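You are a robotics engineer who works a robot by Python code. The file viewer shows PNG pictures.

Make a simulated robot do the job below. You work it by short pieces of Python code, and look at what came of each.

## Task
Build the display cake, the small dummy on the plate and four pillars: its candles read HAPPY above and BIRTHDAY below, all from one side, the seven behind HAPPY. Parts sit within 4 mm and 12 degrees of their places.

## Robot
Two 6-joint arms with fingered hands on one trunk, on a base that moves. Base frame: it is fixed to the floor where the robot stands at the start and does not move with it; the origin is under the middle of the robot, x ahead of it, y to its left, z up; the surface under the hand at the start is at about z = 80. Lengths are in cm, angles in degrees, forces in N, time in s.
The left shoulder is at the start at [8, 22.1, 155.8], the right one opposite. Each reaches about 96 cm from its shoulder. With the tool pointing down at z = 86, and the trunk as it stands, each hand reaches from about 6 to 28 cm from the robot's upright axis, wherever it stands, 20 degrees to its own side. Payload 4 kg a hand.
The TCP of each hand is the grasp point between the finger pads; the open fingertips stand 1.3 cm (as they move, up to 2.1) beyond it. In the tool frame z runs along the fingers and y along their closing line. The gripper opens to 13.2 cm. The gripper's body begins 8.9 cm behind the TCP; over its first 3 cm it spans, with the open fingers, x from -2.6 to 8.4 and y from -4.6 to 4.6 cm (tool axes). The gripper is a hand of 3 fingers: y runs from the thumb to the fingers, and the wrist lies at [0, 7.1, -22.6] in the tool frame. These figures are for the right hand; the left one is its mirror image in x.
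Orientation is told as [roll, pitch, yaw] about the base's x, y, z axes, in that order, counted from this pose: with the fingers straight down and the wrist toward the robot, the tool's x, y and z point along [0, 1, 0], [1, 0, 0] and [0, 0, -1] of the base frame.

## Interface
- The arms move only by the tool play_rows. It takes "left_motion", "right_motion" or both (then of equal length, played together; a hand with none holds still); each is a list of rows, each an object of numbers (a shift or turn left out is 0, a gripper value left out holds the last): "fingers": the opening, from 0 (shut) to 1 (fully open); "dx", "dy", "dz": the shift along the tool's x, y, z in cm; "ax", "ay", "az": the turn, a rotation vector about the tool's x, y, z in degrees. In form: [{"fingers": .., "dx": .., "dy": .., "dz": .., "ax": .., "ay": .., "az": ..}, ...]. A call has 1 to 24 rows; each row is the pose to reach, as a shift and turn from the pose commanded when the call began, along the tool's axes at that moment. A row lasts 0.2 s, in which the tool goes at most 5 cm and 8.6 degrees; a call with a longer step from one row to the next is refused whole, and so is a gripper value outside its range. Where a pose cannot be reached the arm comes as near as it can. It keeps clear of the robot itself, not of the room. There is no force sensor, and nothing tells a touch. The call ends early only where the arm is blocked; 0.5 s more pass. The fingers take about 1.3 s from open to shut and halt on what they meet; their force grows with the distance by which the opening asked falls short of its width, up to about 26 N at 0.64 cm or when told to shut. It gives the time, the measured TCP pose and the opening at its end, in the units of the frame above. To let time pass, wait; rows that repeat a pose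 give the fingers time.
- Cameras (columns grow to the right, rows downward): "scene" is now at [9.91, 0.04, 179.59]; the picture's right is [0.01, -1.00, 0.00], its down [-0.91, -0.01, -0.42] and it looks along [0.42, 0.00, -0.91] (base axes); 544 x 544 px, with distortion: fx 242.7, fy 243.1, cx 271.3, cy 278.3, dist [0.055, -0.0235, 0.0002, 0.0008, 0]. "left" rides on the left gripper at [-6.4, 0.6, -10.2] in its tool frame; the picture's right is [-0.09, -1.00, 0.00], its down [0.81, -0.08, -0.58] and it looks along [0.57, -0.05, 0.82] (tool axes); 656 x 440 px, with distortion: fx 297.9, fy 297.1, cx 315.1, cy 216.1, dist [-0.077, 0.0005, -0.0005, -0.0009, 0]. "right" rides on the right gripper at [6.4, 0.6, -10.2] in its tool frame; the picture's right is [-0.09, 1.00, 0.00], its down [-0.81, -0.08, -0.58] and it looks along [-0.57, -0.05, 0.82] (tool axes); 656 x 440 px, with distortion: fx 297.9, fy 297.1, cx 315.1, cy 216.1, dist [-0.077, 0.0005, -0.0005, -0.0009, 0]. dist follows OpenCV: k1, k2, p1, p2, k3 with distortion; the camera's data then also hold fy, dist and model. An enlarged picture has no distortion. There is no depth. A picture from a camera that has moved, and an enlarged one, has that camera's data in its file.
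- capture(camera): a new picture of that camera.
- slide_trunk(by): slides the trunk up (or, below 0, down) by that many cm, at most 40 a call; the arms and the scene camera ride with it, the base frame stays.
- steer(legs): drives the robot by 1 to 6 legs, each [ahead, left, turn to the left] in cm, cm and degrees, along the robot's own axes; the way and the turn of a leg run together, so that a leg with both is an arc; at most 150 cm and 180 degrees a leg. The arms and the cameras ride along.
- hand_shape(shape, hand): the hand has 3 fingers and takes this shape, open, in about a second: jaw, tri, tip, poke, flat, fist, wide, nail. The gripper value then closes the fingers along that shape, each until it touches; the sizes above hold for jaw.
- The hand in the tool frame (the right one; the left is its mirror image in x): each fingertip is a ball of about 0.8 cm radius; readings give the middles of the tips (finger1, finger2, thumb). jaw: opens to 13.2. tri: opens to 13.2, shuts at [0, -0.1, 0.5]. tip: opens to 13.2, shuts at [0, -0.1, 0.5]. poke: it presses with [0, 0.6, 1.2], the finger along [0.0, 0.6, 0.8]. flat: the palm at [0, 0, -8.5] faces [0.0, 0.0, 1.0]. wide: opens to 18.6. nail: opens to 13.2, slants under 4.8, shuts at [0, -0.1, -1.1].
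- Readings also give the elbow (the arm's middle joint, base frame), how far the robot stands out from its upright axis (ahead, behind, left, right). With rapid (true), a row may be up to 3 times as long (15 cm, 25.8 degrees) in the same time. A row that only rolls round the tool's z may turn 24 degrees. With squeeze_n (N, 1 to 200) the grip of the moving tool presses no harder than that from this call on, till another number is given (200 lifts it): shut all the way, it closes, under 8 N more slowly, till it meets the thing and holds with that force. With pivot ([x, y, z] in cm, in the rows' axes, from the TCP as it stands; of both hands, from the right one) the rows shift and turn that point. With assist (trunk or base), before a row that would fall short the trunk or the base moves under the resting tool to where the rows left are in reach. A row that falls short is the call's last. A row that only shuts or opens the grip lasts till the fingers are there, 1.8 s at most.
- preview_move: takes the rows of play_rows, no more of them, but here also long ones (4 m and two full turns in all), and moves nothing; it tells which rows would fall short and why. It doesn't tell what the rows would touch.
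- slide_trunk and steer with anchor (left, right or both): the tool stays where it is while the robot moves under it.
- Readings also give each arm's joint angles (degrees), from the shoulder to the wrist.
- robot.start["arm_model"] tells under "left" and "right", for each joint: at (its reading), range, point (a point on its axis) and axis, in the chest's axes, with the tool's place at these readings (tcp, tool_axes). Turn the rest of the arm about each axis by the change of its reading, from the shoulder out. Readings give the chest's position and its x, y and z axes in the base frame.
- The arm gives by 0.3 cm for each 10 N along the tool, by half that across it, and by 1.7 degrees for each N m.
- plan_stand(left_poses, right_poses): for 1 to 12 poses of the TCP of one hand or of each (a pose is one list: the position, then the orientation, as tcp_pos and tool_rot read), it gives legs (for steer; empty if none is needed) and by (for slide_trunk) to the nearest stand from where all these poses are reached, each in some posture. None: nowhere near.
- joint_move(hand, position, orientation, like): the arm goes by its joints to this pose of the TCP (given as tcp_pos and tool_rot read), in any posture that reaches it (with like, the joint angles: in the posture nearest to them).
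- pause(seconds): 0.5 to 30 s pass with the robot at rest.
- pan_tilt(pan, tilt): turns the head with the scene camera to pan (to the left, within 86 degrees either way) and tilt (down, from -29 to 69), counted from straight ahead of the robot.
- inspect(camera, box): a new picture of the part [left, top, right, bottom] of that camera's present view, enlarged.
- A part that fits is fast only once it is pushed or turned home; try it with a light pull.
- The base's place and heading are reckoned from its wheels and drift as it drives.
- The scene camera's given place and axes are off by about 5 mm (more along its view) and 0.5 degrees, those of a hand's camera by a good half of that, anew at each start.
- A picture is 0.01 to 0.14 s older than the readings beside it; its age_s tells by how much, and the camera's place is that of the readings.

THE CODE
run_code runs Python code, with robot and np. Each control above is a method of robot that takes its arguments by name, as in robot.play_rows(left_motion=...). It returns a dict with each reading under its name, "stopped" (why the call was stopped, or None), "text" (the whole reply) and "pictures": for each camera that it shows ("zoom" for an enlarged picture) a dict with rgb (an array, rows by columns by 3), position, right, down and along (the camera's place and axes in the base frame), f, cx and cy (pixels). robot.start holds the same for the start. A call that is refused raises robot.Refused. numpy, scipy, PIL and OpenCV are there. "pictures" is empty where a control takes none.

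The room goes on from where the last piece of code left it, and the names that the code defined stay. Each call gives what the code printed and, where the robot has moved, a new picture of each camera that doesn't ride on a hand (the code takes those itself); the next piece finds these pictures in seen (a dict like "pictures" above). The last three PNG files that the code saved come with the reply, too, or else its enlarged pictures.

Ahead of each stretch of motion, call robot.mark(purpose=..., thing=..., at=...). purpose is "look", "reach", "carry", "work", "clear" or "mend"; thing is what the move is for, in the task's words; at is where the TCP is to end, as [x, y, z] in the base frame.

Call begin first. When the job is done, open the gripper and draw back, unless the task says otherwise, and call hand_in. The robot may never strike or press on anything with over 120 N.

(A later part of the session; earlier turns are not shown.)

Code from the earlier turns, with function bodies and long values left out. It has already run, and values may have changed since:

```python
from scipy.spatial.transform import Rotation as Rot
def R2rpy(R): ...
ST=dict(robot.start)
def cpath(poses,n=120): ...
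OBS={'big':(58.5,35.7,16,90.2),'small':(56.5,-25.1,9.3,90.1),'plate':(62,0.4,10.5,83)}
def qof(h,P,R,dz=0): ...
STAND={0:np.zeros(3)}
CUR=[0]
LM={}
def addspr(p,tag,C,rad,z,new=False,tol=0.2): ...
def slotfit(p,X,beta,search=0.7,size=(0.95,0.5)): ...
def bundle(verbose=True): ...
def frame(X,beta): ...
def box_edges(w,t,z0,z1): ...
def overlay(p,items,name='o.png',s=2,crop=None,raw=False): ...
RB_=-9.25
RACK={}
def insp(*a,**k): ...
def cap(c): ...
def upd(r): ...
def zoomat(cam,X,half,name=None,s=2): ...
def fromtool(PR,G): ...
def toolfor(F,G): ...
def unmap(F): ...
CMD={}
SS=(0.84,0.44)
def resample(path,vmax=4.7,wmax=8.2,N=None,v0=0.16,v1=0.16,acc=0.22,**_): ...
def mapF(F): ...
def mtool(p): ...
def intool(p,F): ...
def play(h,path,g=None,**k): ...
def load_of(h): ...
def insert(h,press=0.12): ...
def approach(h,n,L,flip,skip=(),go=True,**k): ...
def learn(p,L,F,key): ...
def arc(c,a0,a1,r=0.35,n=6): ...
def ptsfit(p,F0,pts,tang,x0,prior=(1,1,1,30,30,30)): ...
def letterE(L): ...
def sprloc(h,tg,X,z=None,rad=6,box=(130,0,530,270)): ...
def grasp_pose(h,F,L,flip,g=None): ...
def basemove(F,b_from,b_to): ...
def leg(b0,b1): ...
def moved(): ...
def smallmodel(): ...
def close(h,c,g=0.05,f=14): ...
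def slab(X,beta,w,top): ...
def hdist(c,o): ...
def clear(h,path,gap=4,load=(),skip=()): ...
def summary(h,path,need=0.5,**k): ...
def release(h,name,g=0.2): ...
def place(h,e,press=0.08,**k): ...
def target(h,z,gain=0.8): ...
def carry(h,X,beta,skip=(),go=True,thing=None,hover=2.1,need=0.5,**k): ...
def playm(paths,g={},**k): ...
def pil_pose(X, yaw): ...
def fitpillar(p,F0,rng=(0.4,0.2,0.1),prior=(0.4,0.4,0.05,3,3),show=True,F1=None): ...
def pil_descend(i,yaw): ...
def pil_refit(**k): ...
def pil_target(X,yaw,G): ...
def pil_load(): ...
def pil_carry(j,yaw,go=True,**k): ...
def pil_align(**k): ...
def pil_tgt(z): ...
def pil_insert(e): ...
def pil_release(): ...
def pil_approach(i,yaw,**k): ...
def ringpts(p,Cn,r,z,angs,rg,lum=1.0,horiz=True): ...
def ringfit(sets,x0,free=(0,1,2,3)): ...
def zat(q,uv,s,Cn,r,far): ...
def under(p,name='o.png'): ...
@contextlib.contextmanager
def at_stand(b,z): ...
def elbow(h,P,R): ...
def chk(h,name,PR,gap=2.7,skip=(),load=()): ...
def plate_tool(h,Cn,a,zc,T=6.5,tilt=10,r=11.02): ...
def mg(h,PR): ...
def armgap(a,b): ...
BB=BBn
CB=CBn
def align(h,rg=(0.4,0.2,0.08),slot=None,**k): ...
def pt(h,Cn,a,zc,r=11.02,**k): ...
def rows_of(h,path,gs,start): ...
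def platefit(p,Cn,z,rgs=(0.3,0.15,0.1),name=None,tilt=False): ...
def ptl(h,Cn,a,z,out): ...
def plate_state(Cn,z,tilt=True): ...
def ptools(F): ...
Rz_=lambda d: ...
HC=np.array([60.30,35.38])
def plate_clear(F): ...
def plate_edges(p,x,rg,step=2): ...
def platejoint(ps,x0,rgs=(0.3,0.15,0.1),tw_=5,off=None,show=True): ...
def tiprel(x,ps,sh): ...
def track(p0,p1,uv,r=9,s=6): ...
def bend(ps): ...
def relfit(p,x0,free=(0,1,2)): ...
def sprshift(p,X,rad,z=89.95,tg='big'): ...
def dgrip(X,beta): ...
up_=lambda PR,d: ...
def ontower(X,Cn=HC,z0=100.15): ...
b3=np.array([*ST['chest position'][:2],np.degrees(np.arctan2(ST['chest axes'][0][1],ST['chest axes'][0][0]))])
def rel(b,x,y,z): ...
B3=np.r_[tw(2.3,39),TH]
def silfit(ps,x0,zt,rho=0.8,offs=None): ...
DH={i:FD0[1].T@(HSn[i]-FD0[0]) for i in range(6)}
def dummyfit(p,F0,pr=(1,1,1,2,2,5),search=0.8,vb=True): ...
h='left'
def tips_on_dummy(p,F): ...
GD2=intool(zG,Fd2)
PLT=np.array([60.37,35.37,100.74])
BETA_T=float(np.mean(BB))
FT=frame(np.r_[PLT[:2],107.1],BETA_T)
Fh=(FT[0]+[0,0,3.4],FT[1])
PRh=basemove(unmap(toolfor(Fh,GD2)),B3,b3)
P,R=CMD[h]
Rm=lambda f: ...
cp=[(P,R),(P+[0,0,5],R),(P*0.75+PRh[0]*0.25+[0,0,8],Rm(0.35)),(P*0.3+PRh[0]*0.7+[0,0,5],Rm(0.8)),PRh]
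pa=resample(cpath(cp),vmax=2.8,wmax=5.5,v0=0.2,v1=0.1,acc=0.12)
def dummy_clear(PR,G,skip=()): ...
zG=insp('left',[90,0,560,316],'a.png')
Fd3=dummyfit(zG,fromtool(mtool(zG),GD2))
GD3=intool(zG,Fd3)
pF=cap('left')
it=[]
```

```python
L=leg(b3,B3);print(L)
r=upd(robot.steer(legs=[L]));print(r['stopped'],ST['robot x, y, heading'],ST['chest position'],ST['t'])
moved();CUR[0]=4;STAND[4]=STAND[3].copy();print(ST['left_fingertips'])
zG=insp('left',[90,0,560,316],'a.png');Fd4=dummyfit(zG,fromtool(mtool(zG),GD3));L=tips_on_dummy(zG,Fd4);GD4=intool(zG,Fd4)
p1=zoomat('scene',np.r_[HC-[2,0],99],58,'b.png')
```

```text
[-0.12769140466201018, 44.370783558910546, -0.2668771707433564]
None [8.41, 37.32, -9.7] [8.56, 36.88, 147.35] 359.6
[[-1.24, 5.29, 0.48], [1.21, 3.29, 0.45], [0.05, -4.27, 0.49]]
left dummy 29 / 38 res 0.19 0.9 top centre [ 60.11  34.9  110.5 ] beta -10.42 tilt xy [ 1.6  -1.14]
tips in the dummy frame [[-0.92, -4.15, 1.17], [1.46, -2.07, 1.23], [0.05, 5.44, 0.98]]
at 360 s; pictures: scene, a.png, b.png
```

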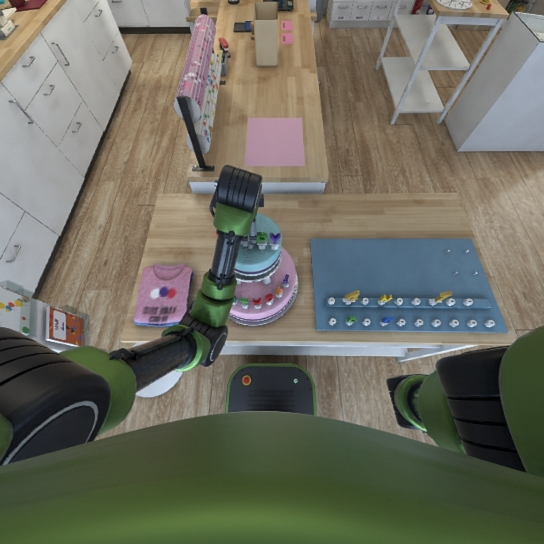

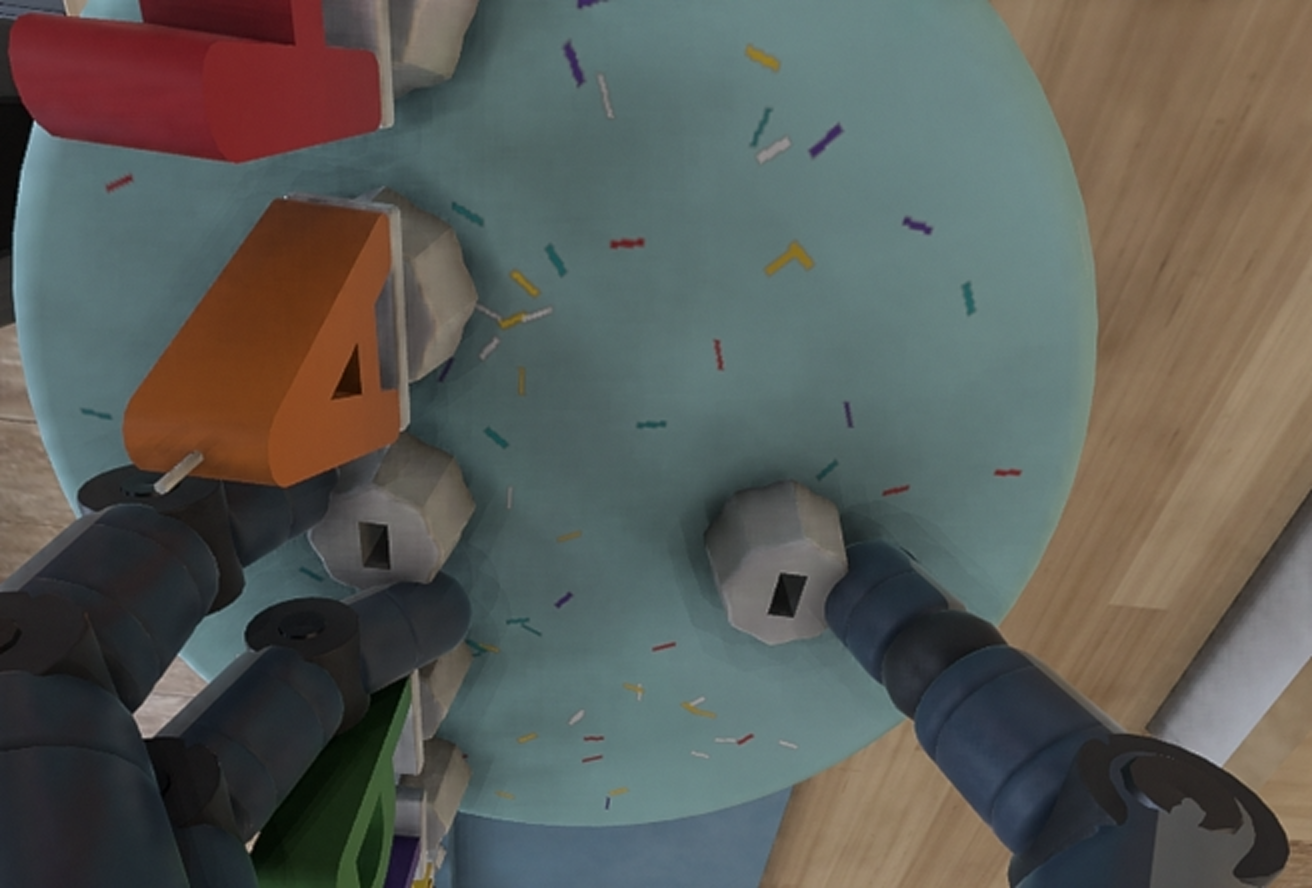

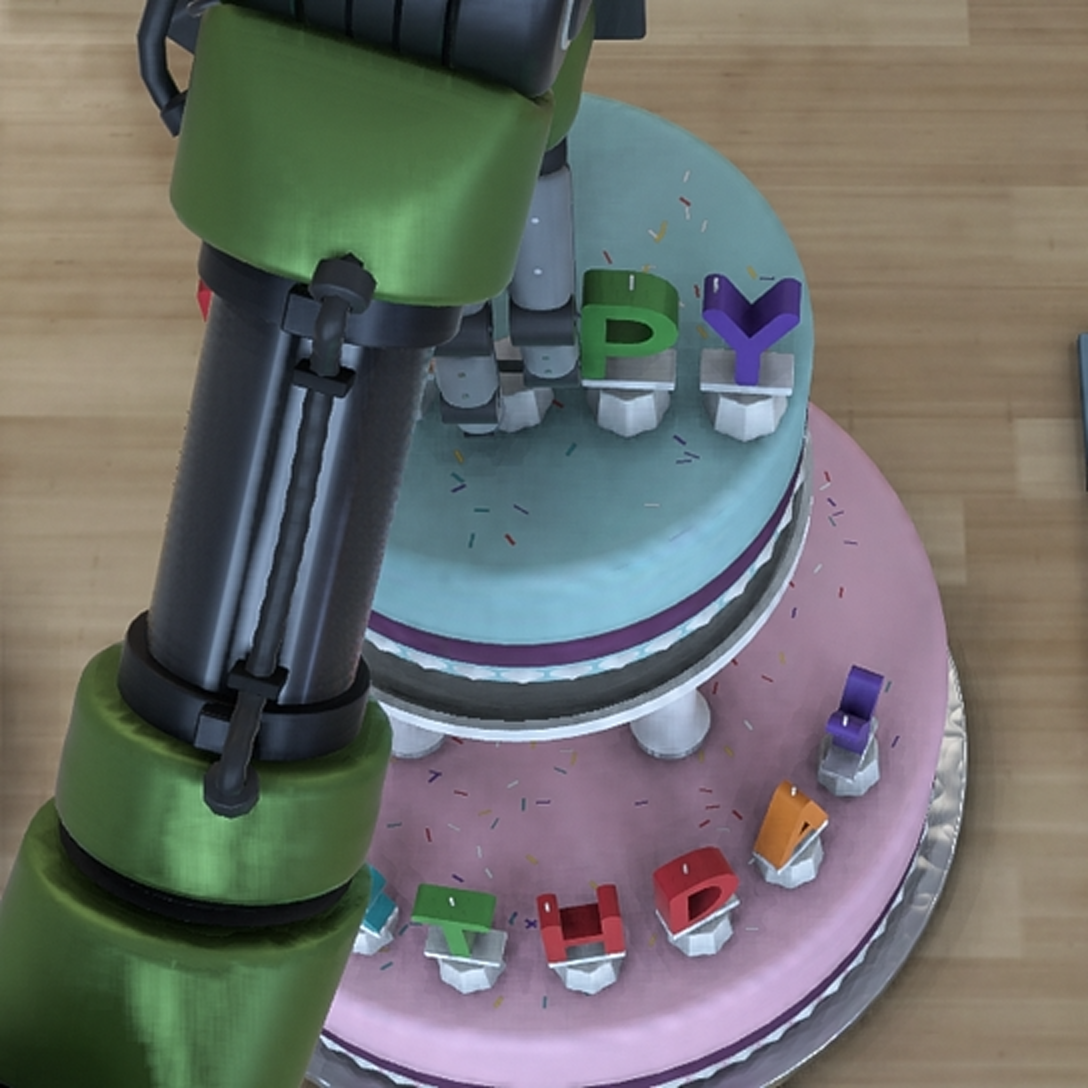

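```python
addspr(p1,'big',CB,14.5,89.95)
pK=zoomat('scene',np.r_[40,-3,83],45,'c.png')
for n_ in('T','Y1','A1','B','I','Y2','S7'):
    try:
        Xs,uv,sz=slotfit(pK,RACK[n_]+[0,0,.08],RB_,0.7,SS);print(n_,Xs-RACK[n_],sz,n_ in LM)
    except Exception as e_: print(n_,e_)
bundle(False);print(STAND)
print(sprshift(p1,CB,15))
x,sh=platejoint([p1],np.r_[PLT,0,0],show=False,tw_=0.05)
Fd4=dummyfit(zG,fromtool(mtool(zG),GD4));Fs=dummyfit(p1,Fd4,pr=(1,1,.03,.1,.1,2))
```

```text
big 58 found 32 matched, shift [0.31 0.15]
T [0.31 0.06 0.08] (np.float64(0.85), np.float64(0.43)) False
Y1 [0.31 0.06 0.08] (np.float64(0.85), np.float64(0.45)) False
A1 [0.32 0.05 0.08] (np.float64(0.85), np.float64(0.44)) False
B [0.79 0.56 0.08] (np.float64(0.84), np.float64(0.44)) False
I [0.3  0.07 0.08] (np.float64(0.84), np.float64(0.44)) False
Y2 [0.32 0.06 0.08] (np.float64(0.84), np.float64(0.44)) False
S7 [0.34 0.06 0.08] (np.float64(0.84), np.float64(0.43)) False
{0: array([0., 0., 0.]), 1: array([0.11, 0.06, 0.12]), 2: array([ 0.08, -0.  , -0.13]), 3: array([ 0.16,  0.04, -0.1 ]), 4: array([-0.2 , -0.08, -0.2 ])}
scene sprinkles 30 / 56 [-0.01 -0.  ] [0.01 0.  ]
[-0.01 -0.    0.  ]
plate [ 60.65  35.32 100.14  -0.    -0.  ] ['scene 10/10'] cam shifts [-0.  0.  0.]
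left dummy 29 / 38 res 0.19 0.9 top centre [ 59.82  34.76 110.5 ] beta -10.52 tilt xy [ 1.59 -1.15]
scene dummy 10 / 18 res 0.27 0.7 top centre [ 59.87  34.84 110.51] beta -10.58 tilt xy [ 1.56 -1.19]
at 360 s; pictures: c.png
```

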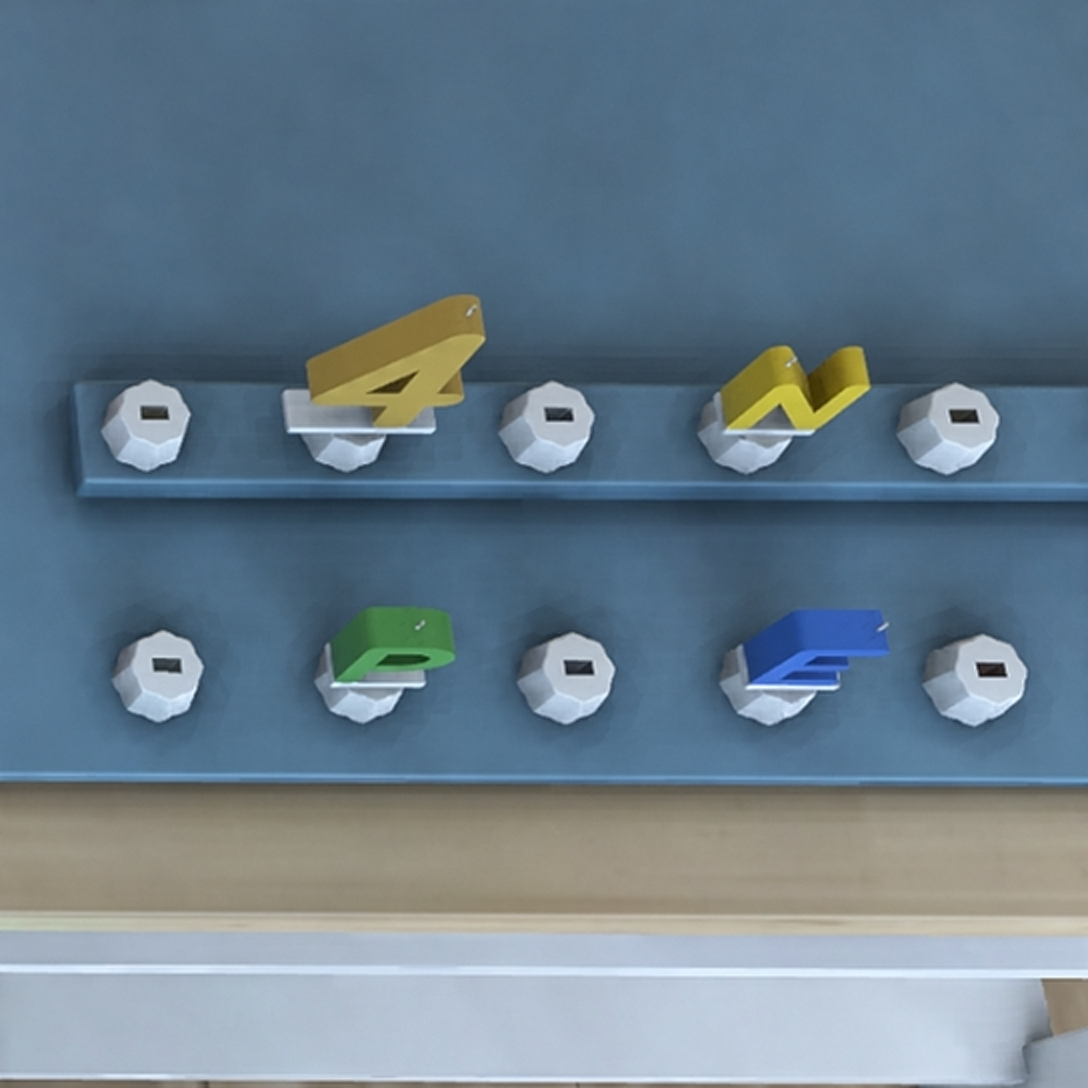

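```python
def dtarget(Fcur,dz):
    "command that takes the dummy from its measured pose to FT+dz"
    Pc,Rc_=mapF(CMD['left']);Rr=FT[1]@Fcur[1].T;return unmap((FT[0]+[0,0,dz]+Rr@(Pc-Fcur[0]),Rr@Rc_))
Fm=((Fd4[0]+Fs[0])/2,Fd4[1]);T1=dtarget(Fm,1.0);P,R=CMD[h];print(P,T1[0],R2rpy(T1[1]),mg(h,T1))
pa=resample(cpath([(P,R),(T1[0]+[0,0,1.6],T1[1]),T1]),N=5,v0=0.1,v1=0.06,acc=0.1)
play(h,pa)
def dstate(G):
    global zG,p1
    zG=insp('left',[90,0,560,316],'a.png');F=dummyfit(zG,fromtool(mtool(zG),G));tips_on_dummy(zG,F)
    p1=zoomat('scene',np.r_[HC-[1,0],102],50);d=sprshift(p1,CB,15);Fs=dummyfit(p1,F,pr=(1,1,.03,.1,.1,2))
    ring=lambda r,z:[((r*np.cos(t),r*np.sin(t),z),(r*np.cos(t+.05),r*np.sin(t+.05),z)) for t in np.arange(0,6.3,.1)]
    overlay(p1,[((PLT+d,np.eye(3)),ring(9.83,0)+ring(10.22,0),(255,0,0)),(Fs,ring(9.33,-7.0),(255,255,0))],'b.png')
    return F,(Fs[0]-d,Fs[1]),intool(zG,F)
Fd5,Fs,GD5=dstate(GD4)
```

```text
[ 60.97  34.73 112.16] [ 61.53  35.37 109.74] [  1.87  -1.18 172.72] 9
left at [ 61.56  35.46 109.74] [  1.9  -1.2 172.8] gap 6.94 read-cmd [ 0.04  0.16  0.01 -0.03  0.11  0.18] t 360.9 chest z 147.37
left dummy 30 / 37 res 0.21 1.1 top centre [ 60.35  35.67 108.18] beta -9.36 tilt xy [ 0.6  -0.14]
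tips in the dummy frame [[-0.91, -4.16, 1.15], [1.47, -2.08, 1.25], [0.03, 5.58, 1.07]]
scene sprinkles 30 / 62 [-0.02 -0.  ] [0. 0.]
scene dummy 9 / 11 res 0.26 0.5 top centre [ 60.38  35.74 108.18] beta -9.31 tilt xy [ 0.59 -0.16]
at 361 s; pictures: scene, a.png, b.png
```

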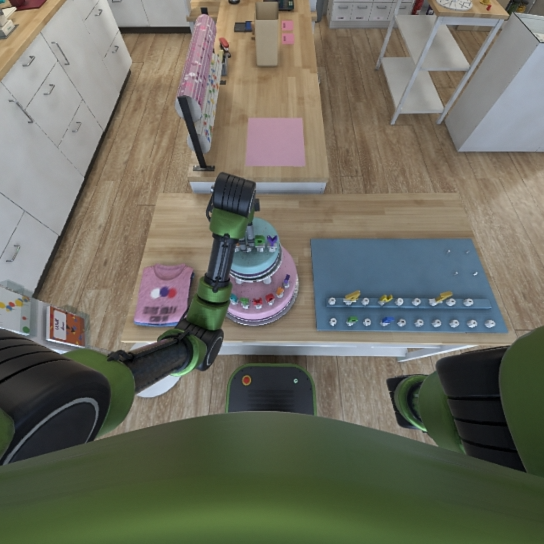

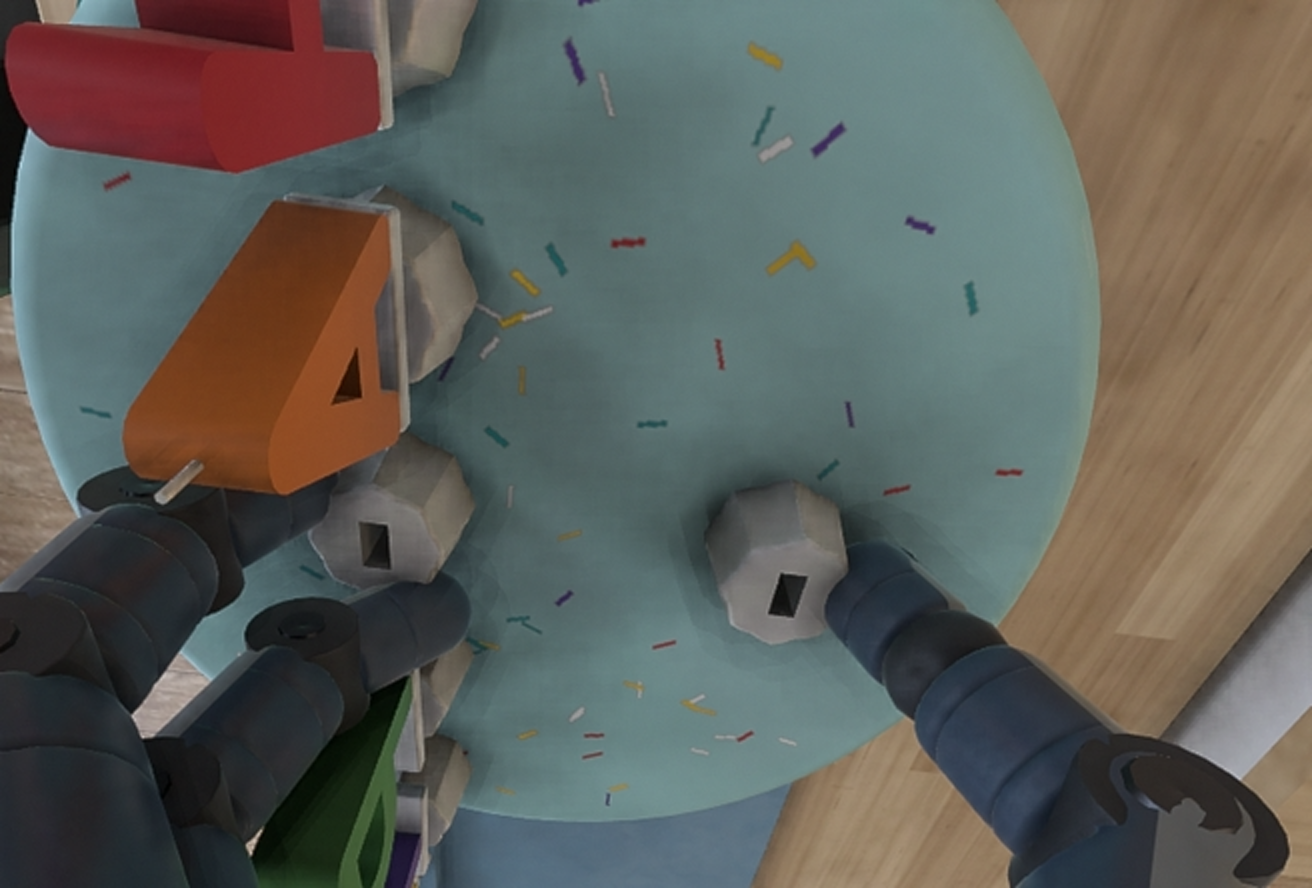

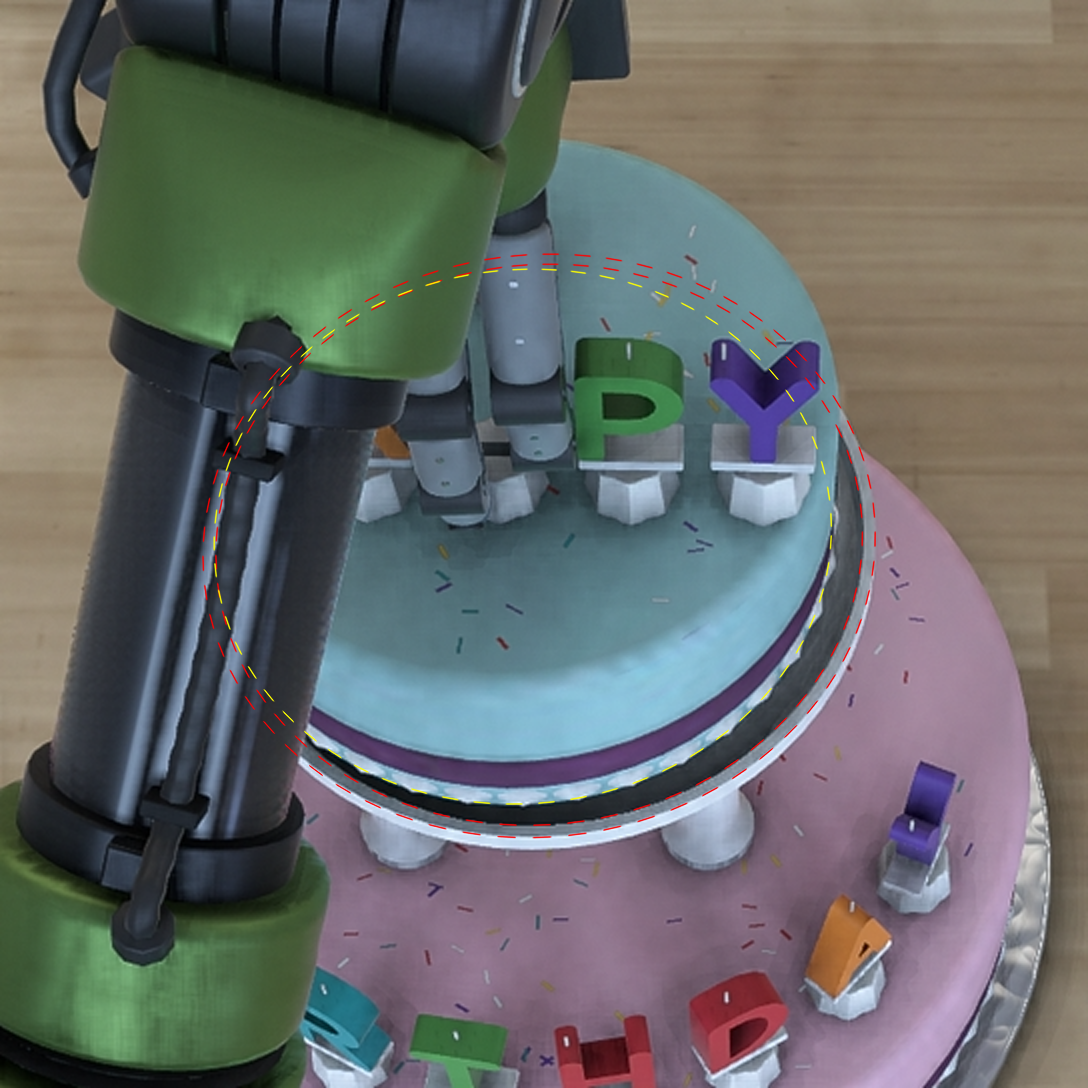

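```python
Fm=((Fd5[0]+Fs[0])/2,Fd5[1]);T1=dtarget(Fm,0.65)
play(h,[(T1[0]+[0,0,0.35],T1[1]),(T1[0]+[0,0,0.15],T1[1]),T1])
Fd6,Fs,GD6=dstate(GD5)
```

```text
left at [ 61.57  35.06 109.31] [  2.4  -1.2 172.8] gap 6.94 read-cmd [ 0.07  0.02  0.    0.13 -0.12  0.16] t 361.8 chest z 147.37
left dummy 30 / 37 res 0.21 0.7 top centre [ 60.36  35.26 107.74] beta -9.38 tilt xy [ 0.25 -0.18]
tips in the dummy frame [[-0.9, -4.16, 1.15], [1.47, -2.08, 1.25], [0.03, 5.58, 1.07]]
scene sprinkles 30 / 64 [-0.02 -0.01] [0.01 0.01]
scene dummy 11 / 17 res 0.2 0.9 top centre [ 60.39  35.41 107.74] beta -9.35 tilt xy [ 0.24 -0.19]
at 362 s; pictures: scene, a.png, b.png
```

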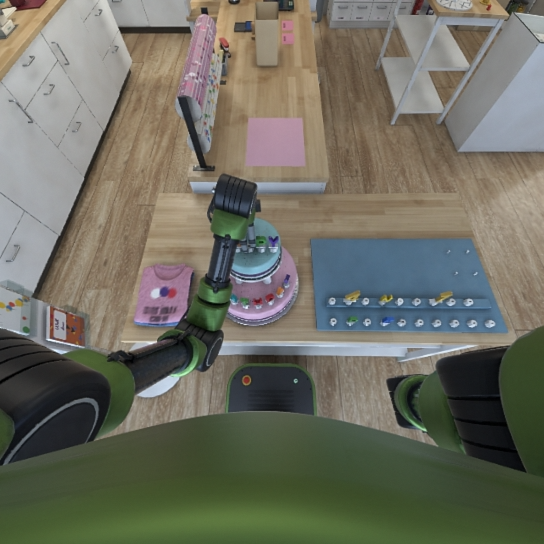

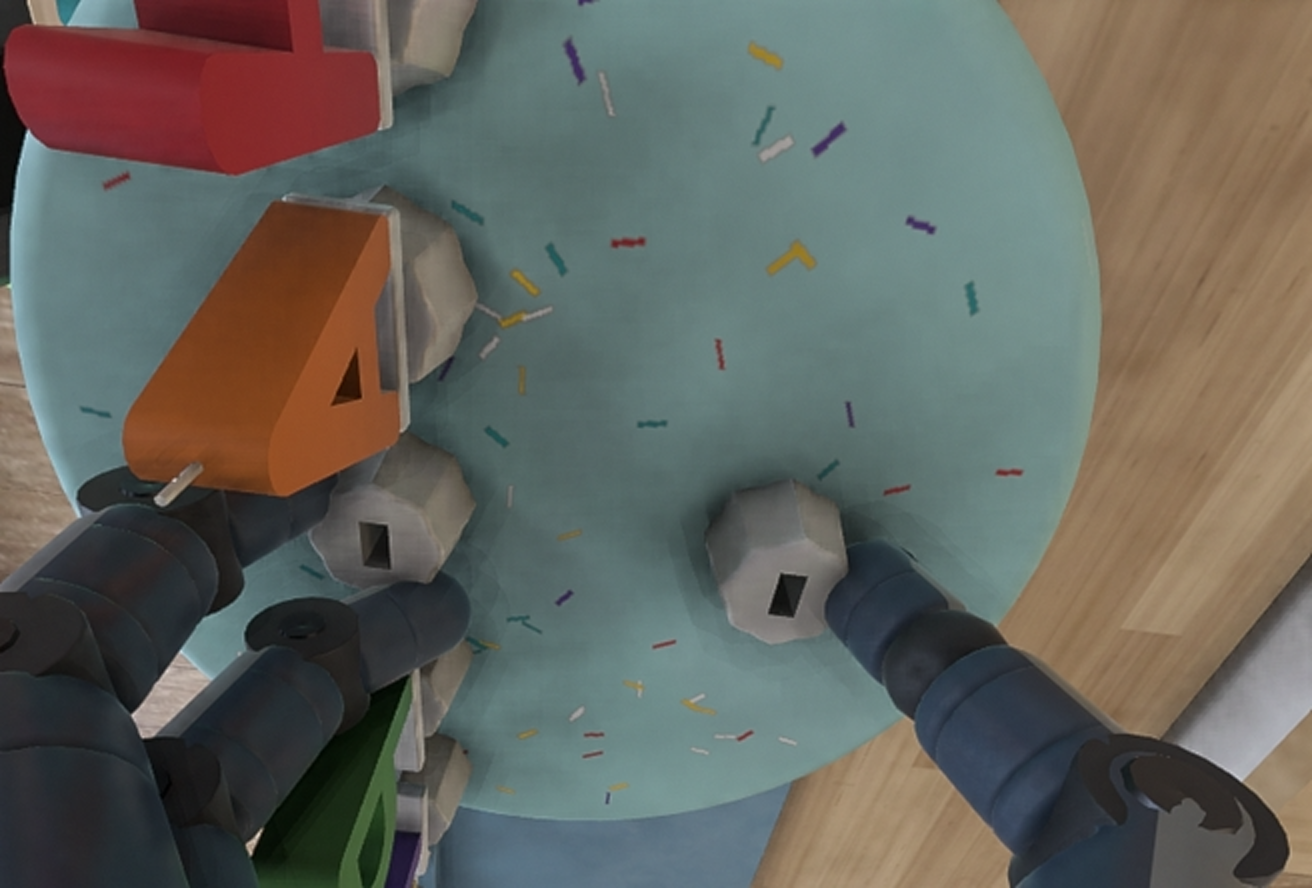

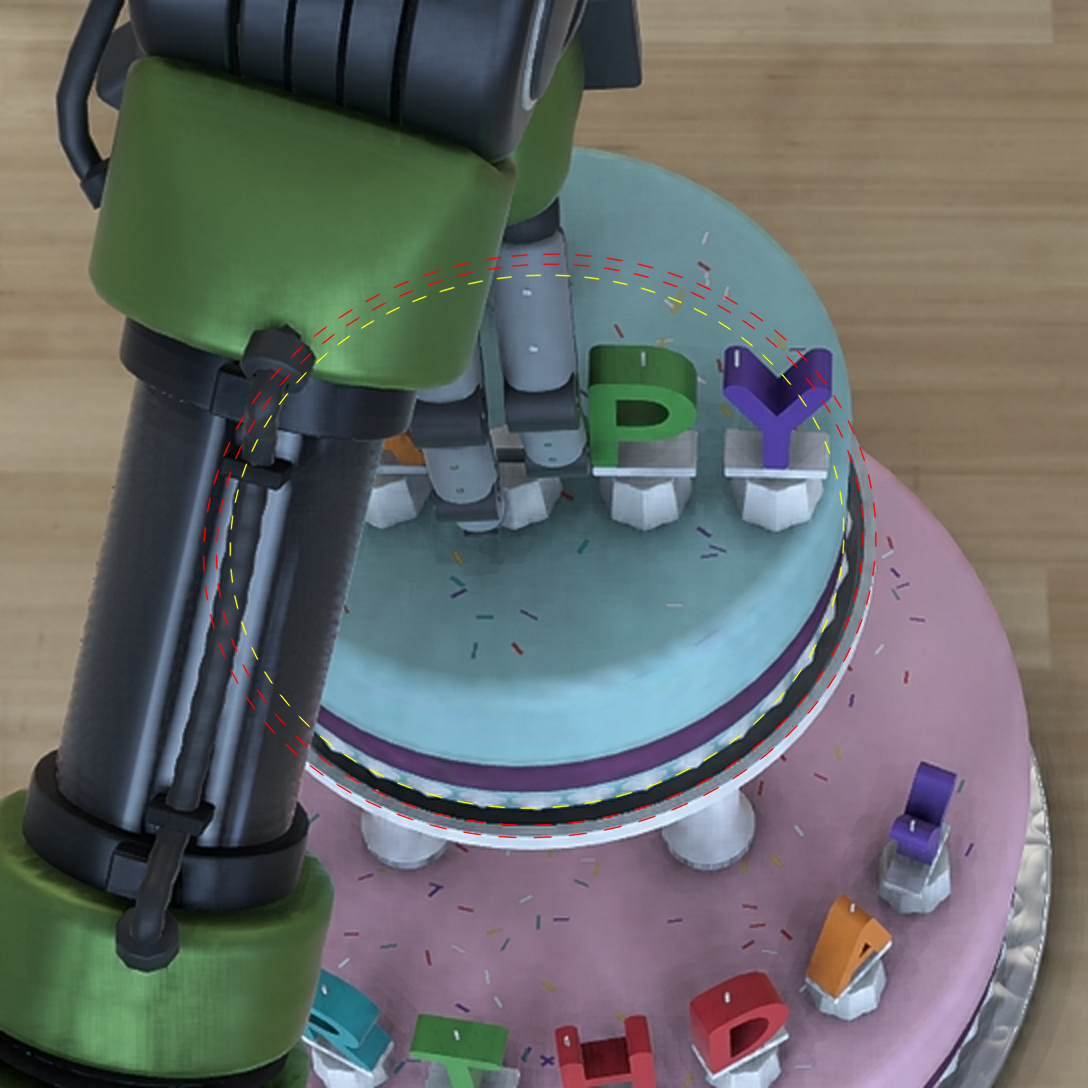

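```python
P,R=CMD[h];play(h,[(P+[-0.01,-0.03,-d],R) for d in(0.25,0.5,0.68,0.78)])
Fd7,Fs,GD7=dstate(GD6)
```

```text
left at [ 61.58  35.09 108.84] [  2.4  -1.1 172.8] gap 6.93 read-cmd [ 0.06  0.08  0.35  0.13 -0.13  0.14] t 362.7 chest z 147.4
left dummy 31 / 37 res 0.18 0.8 top centre [ 60.36  35.29 107.32] beta -9.36 tilt xy [0.03 0.02]
tips in the dummy frame [[-0.9, -4.16, 1.09], [1.47, -2.07, 1.19], [0.03, 5.58, 1.04]]
scene sprinkles 29 / 56 [-0.02 -0.  ] [0.   0.01]
scene dummy 11 / 19 res 0.23 0.8 top centre [ 60.44  35.38 107.32] beta -9.35 tilt xy [0.03 0.  ]
at 363 s; pictures: scene, a.png, b.png
```

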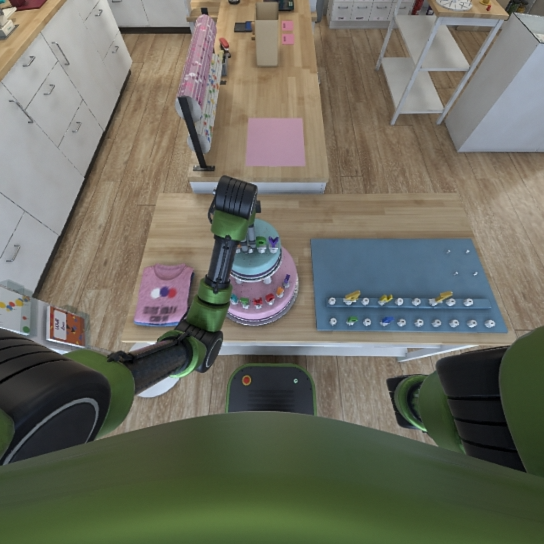

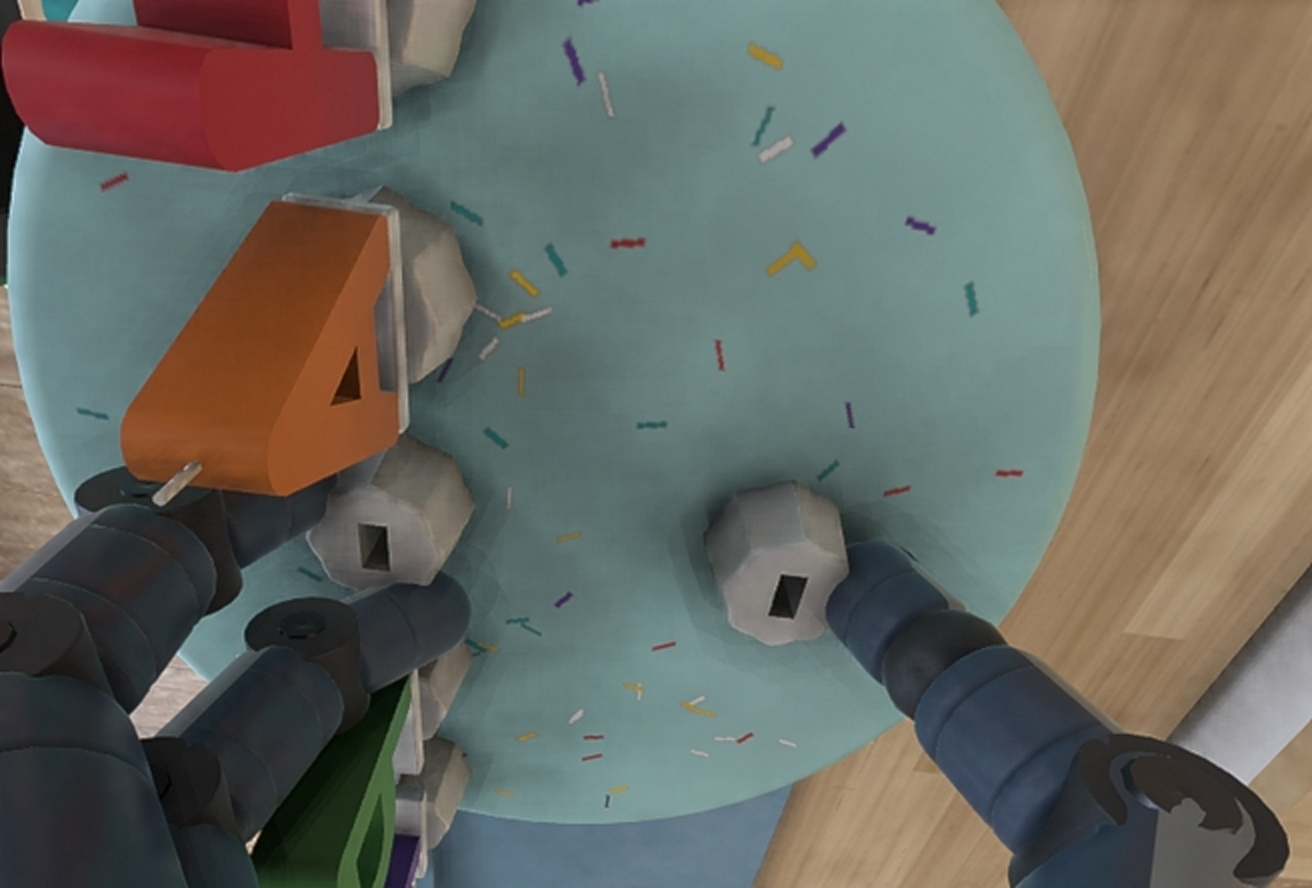

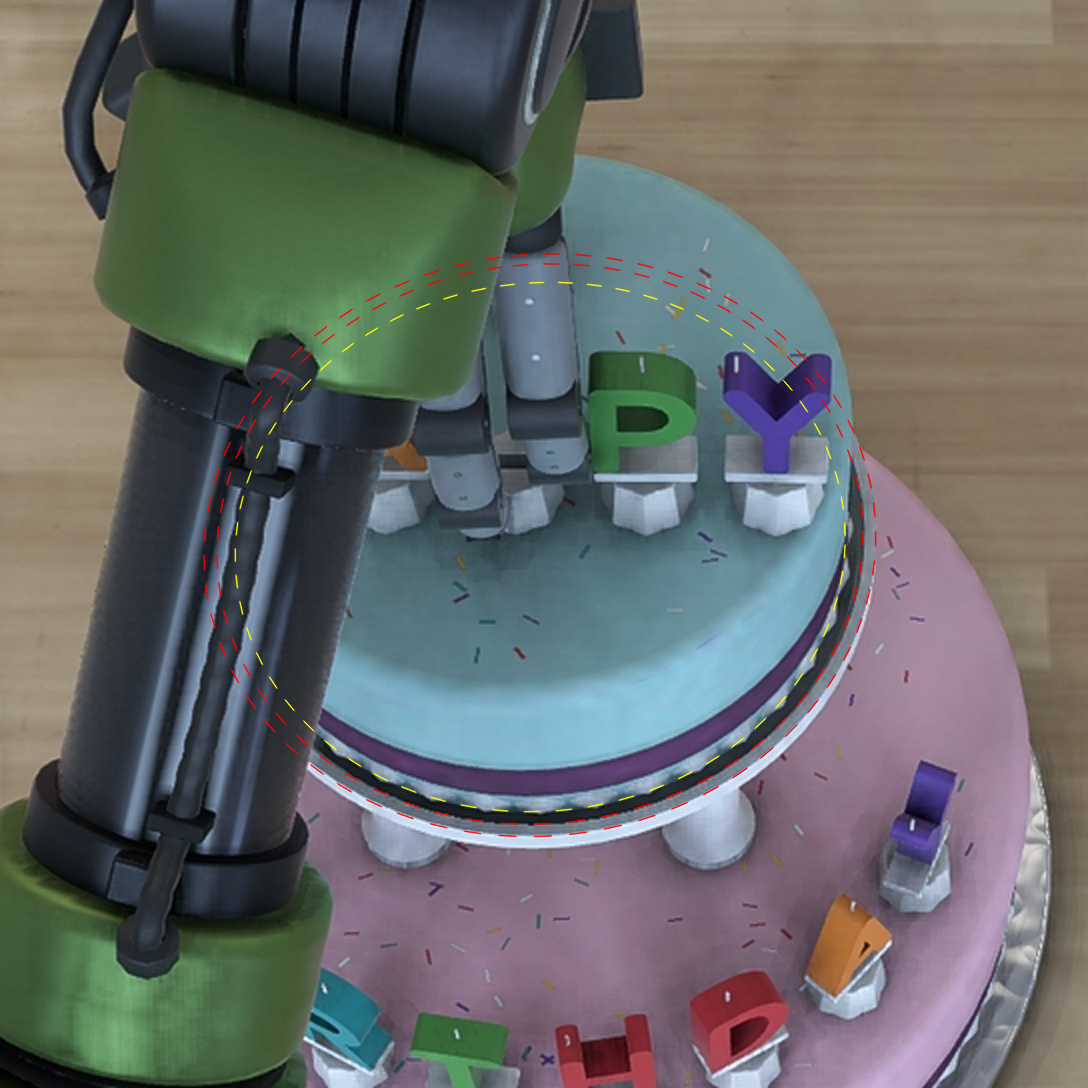

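```python
robot.mark(purpose='clear',thing='small dummy',at=(CMD[h][0]+[0,0,8]).round(1).tolist())
P,R=CMD[h];playm({h:[(P+[0,0,0.2],R)]*2},{h:0.8});print(ST['left_fingertips'])
Fd8,Fs,GD8=dstate(GD7)
```

```text
left at [ 61.61  35.09 108.74] [  2.4  -1.3 172.8] gap 10.46 read-cmd [0.15 0.14 0.02 0.13 0.1  0.2 ] t 363.7 chest z 147.33
[[-1.23, 6.81, 0.47], [1.22, 6.06, 0.48], [-0.01, -5.95, 0.36]]
left dummy 29 / 38 res 0.15 1.0 top centre [ 60.12  35.4  107.31] beta -10.15 tilt xy [-0.06  0.04]
tips in the dummy frame [[-0.71, -5.4, 1.06], [1.7, -4.53, 1.14], [-0.11, 7.4, 0.94]]
scene sprinkles 29 / 66 [-0.03 -0.  ] [0. 0.]
scene dummy 8 / 16 res 0.21 0.7 top centre [ 60.17  35.48 107.31] beta -10.08 tilt xy [-0.06  0.04]
at 364 s; pictures: scene, a.png, b.png
```

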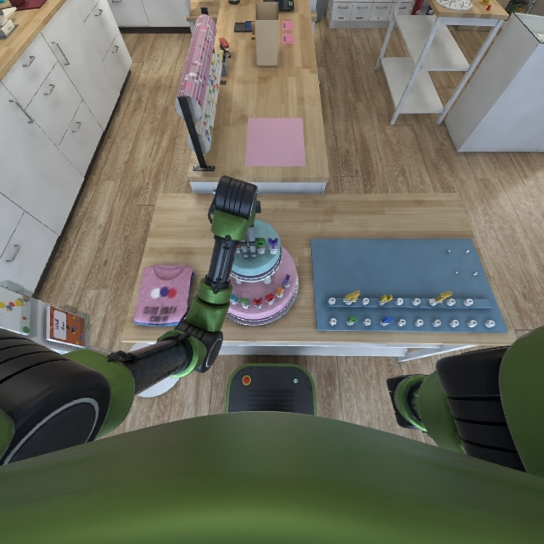

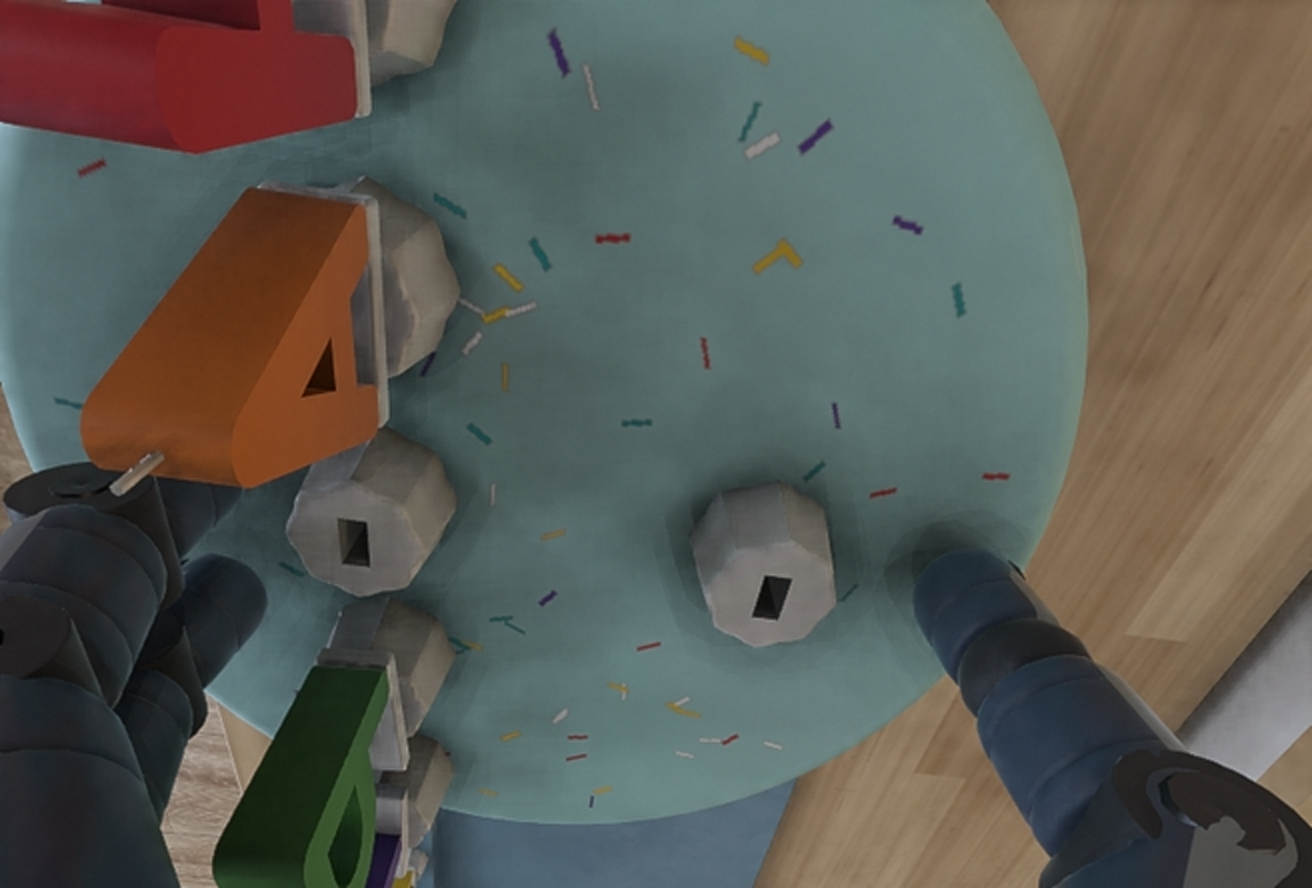

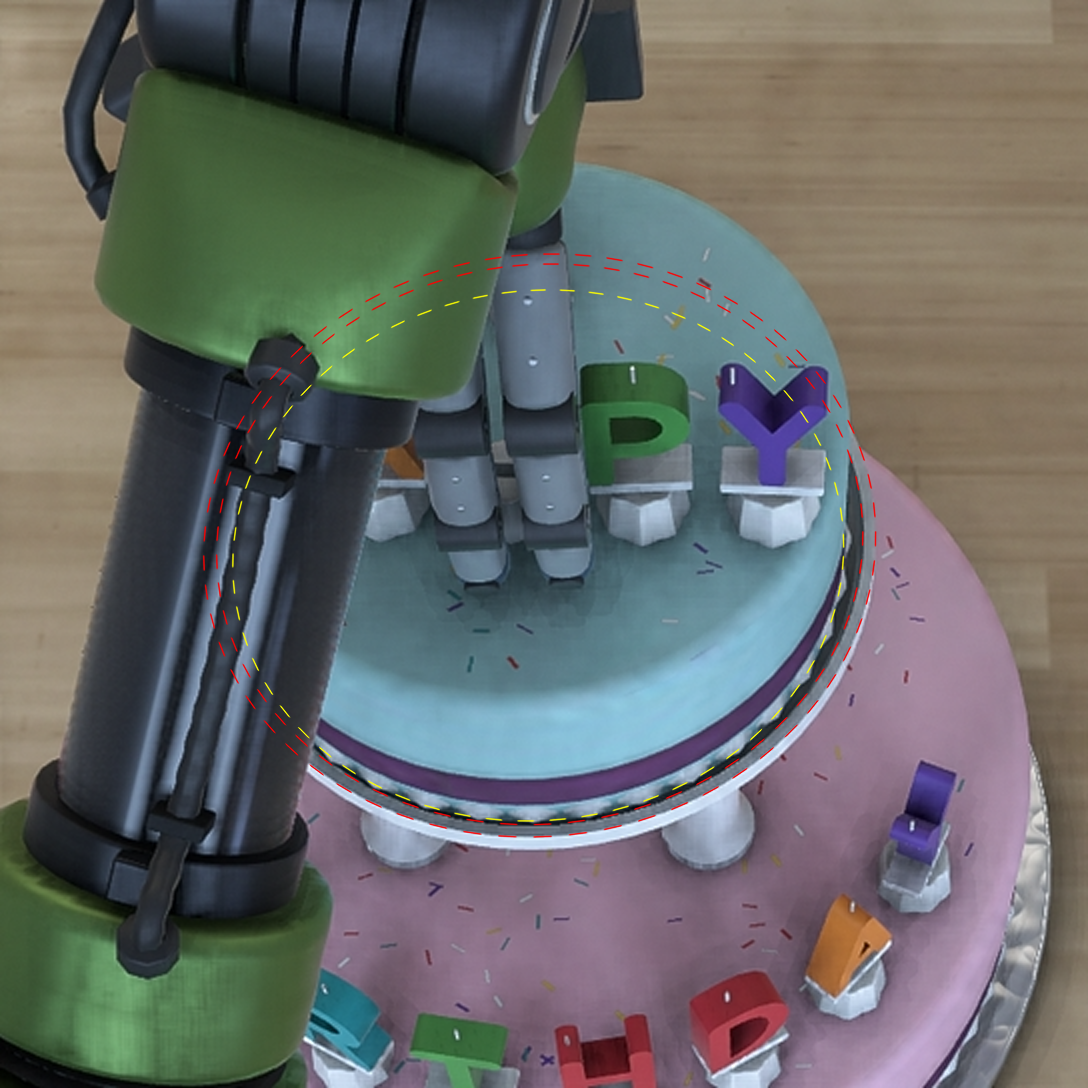

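```python
robot.mark(purpose='mend',thing='small dummy',at=(CMD[h][0]+Fd8[1]@[-1.7,0.45,0.15]).round(1).tolist())
P,R=CMD[h];E_=Fd8[1]
play(h,[(P+E_@np.array(d),R) for d in([-0.4,-0.2,0.12],[-1.3,-0.22,0.15],[-1.72,-0.05,0.15],[-1.72,0.2,0.15],[-1.68,0.36,0.15])])
print(ST['left_fingertips']);Fd9,Fs,GD9=dstate(intool(cap('left'),Fd8))
```

```text
left at [ 62.19  36.61 108.89] [  2.4  -1.3 172.8] gap 10.5 read-cmd [ 0.02 -0.    0.03  0.18  0.07  0.16] t 365.2 chest z 147.34
[[-1.17, 6.16, 0.51], [1.16, 6.05, 0.57], [-0.02, -6.18, 0.34]]
left dummy 30 / 40 res 0.26 1.9 top centre [ 60.21  35.35 107.36] beta -10.12 tilt xy [-0.04  0.08]
tips in the dummy frame [[-2.3, -4.54, 1.11], [0.03, -4.32, 1.14], [-1.74, 7.84, 1.06]]
scene sprinkles 32 / 59 [-0.01 -0.01] [0. 0.]
scene dummy 13 / 19 res 0.15 7.6 top centre [ 60.16  35.48 107.36] beta -10.07 tilt xy [-0.02  0.08]
at 365 s; pictures: scene, a.png, b.png
```

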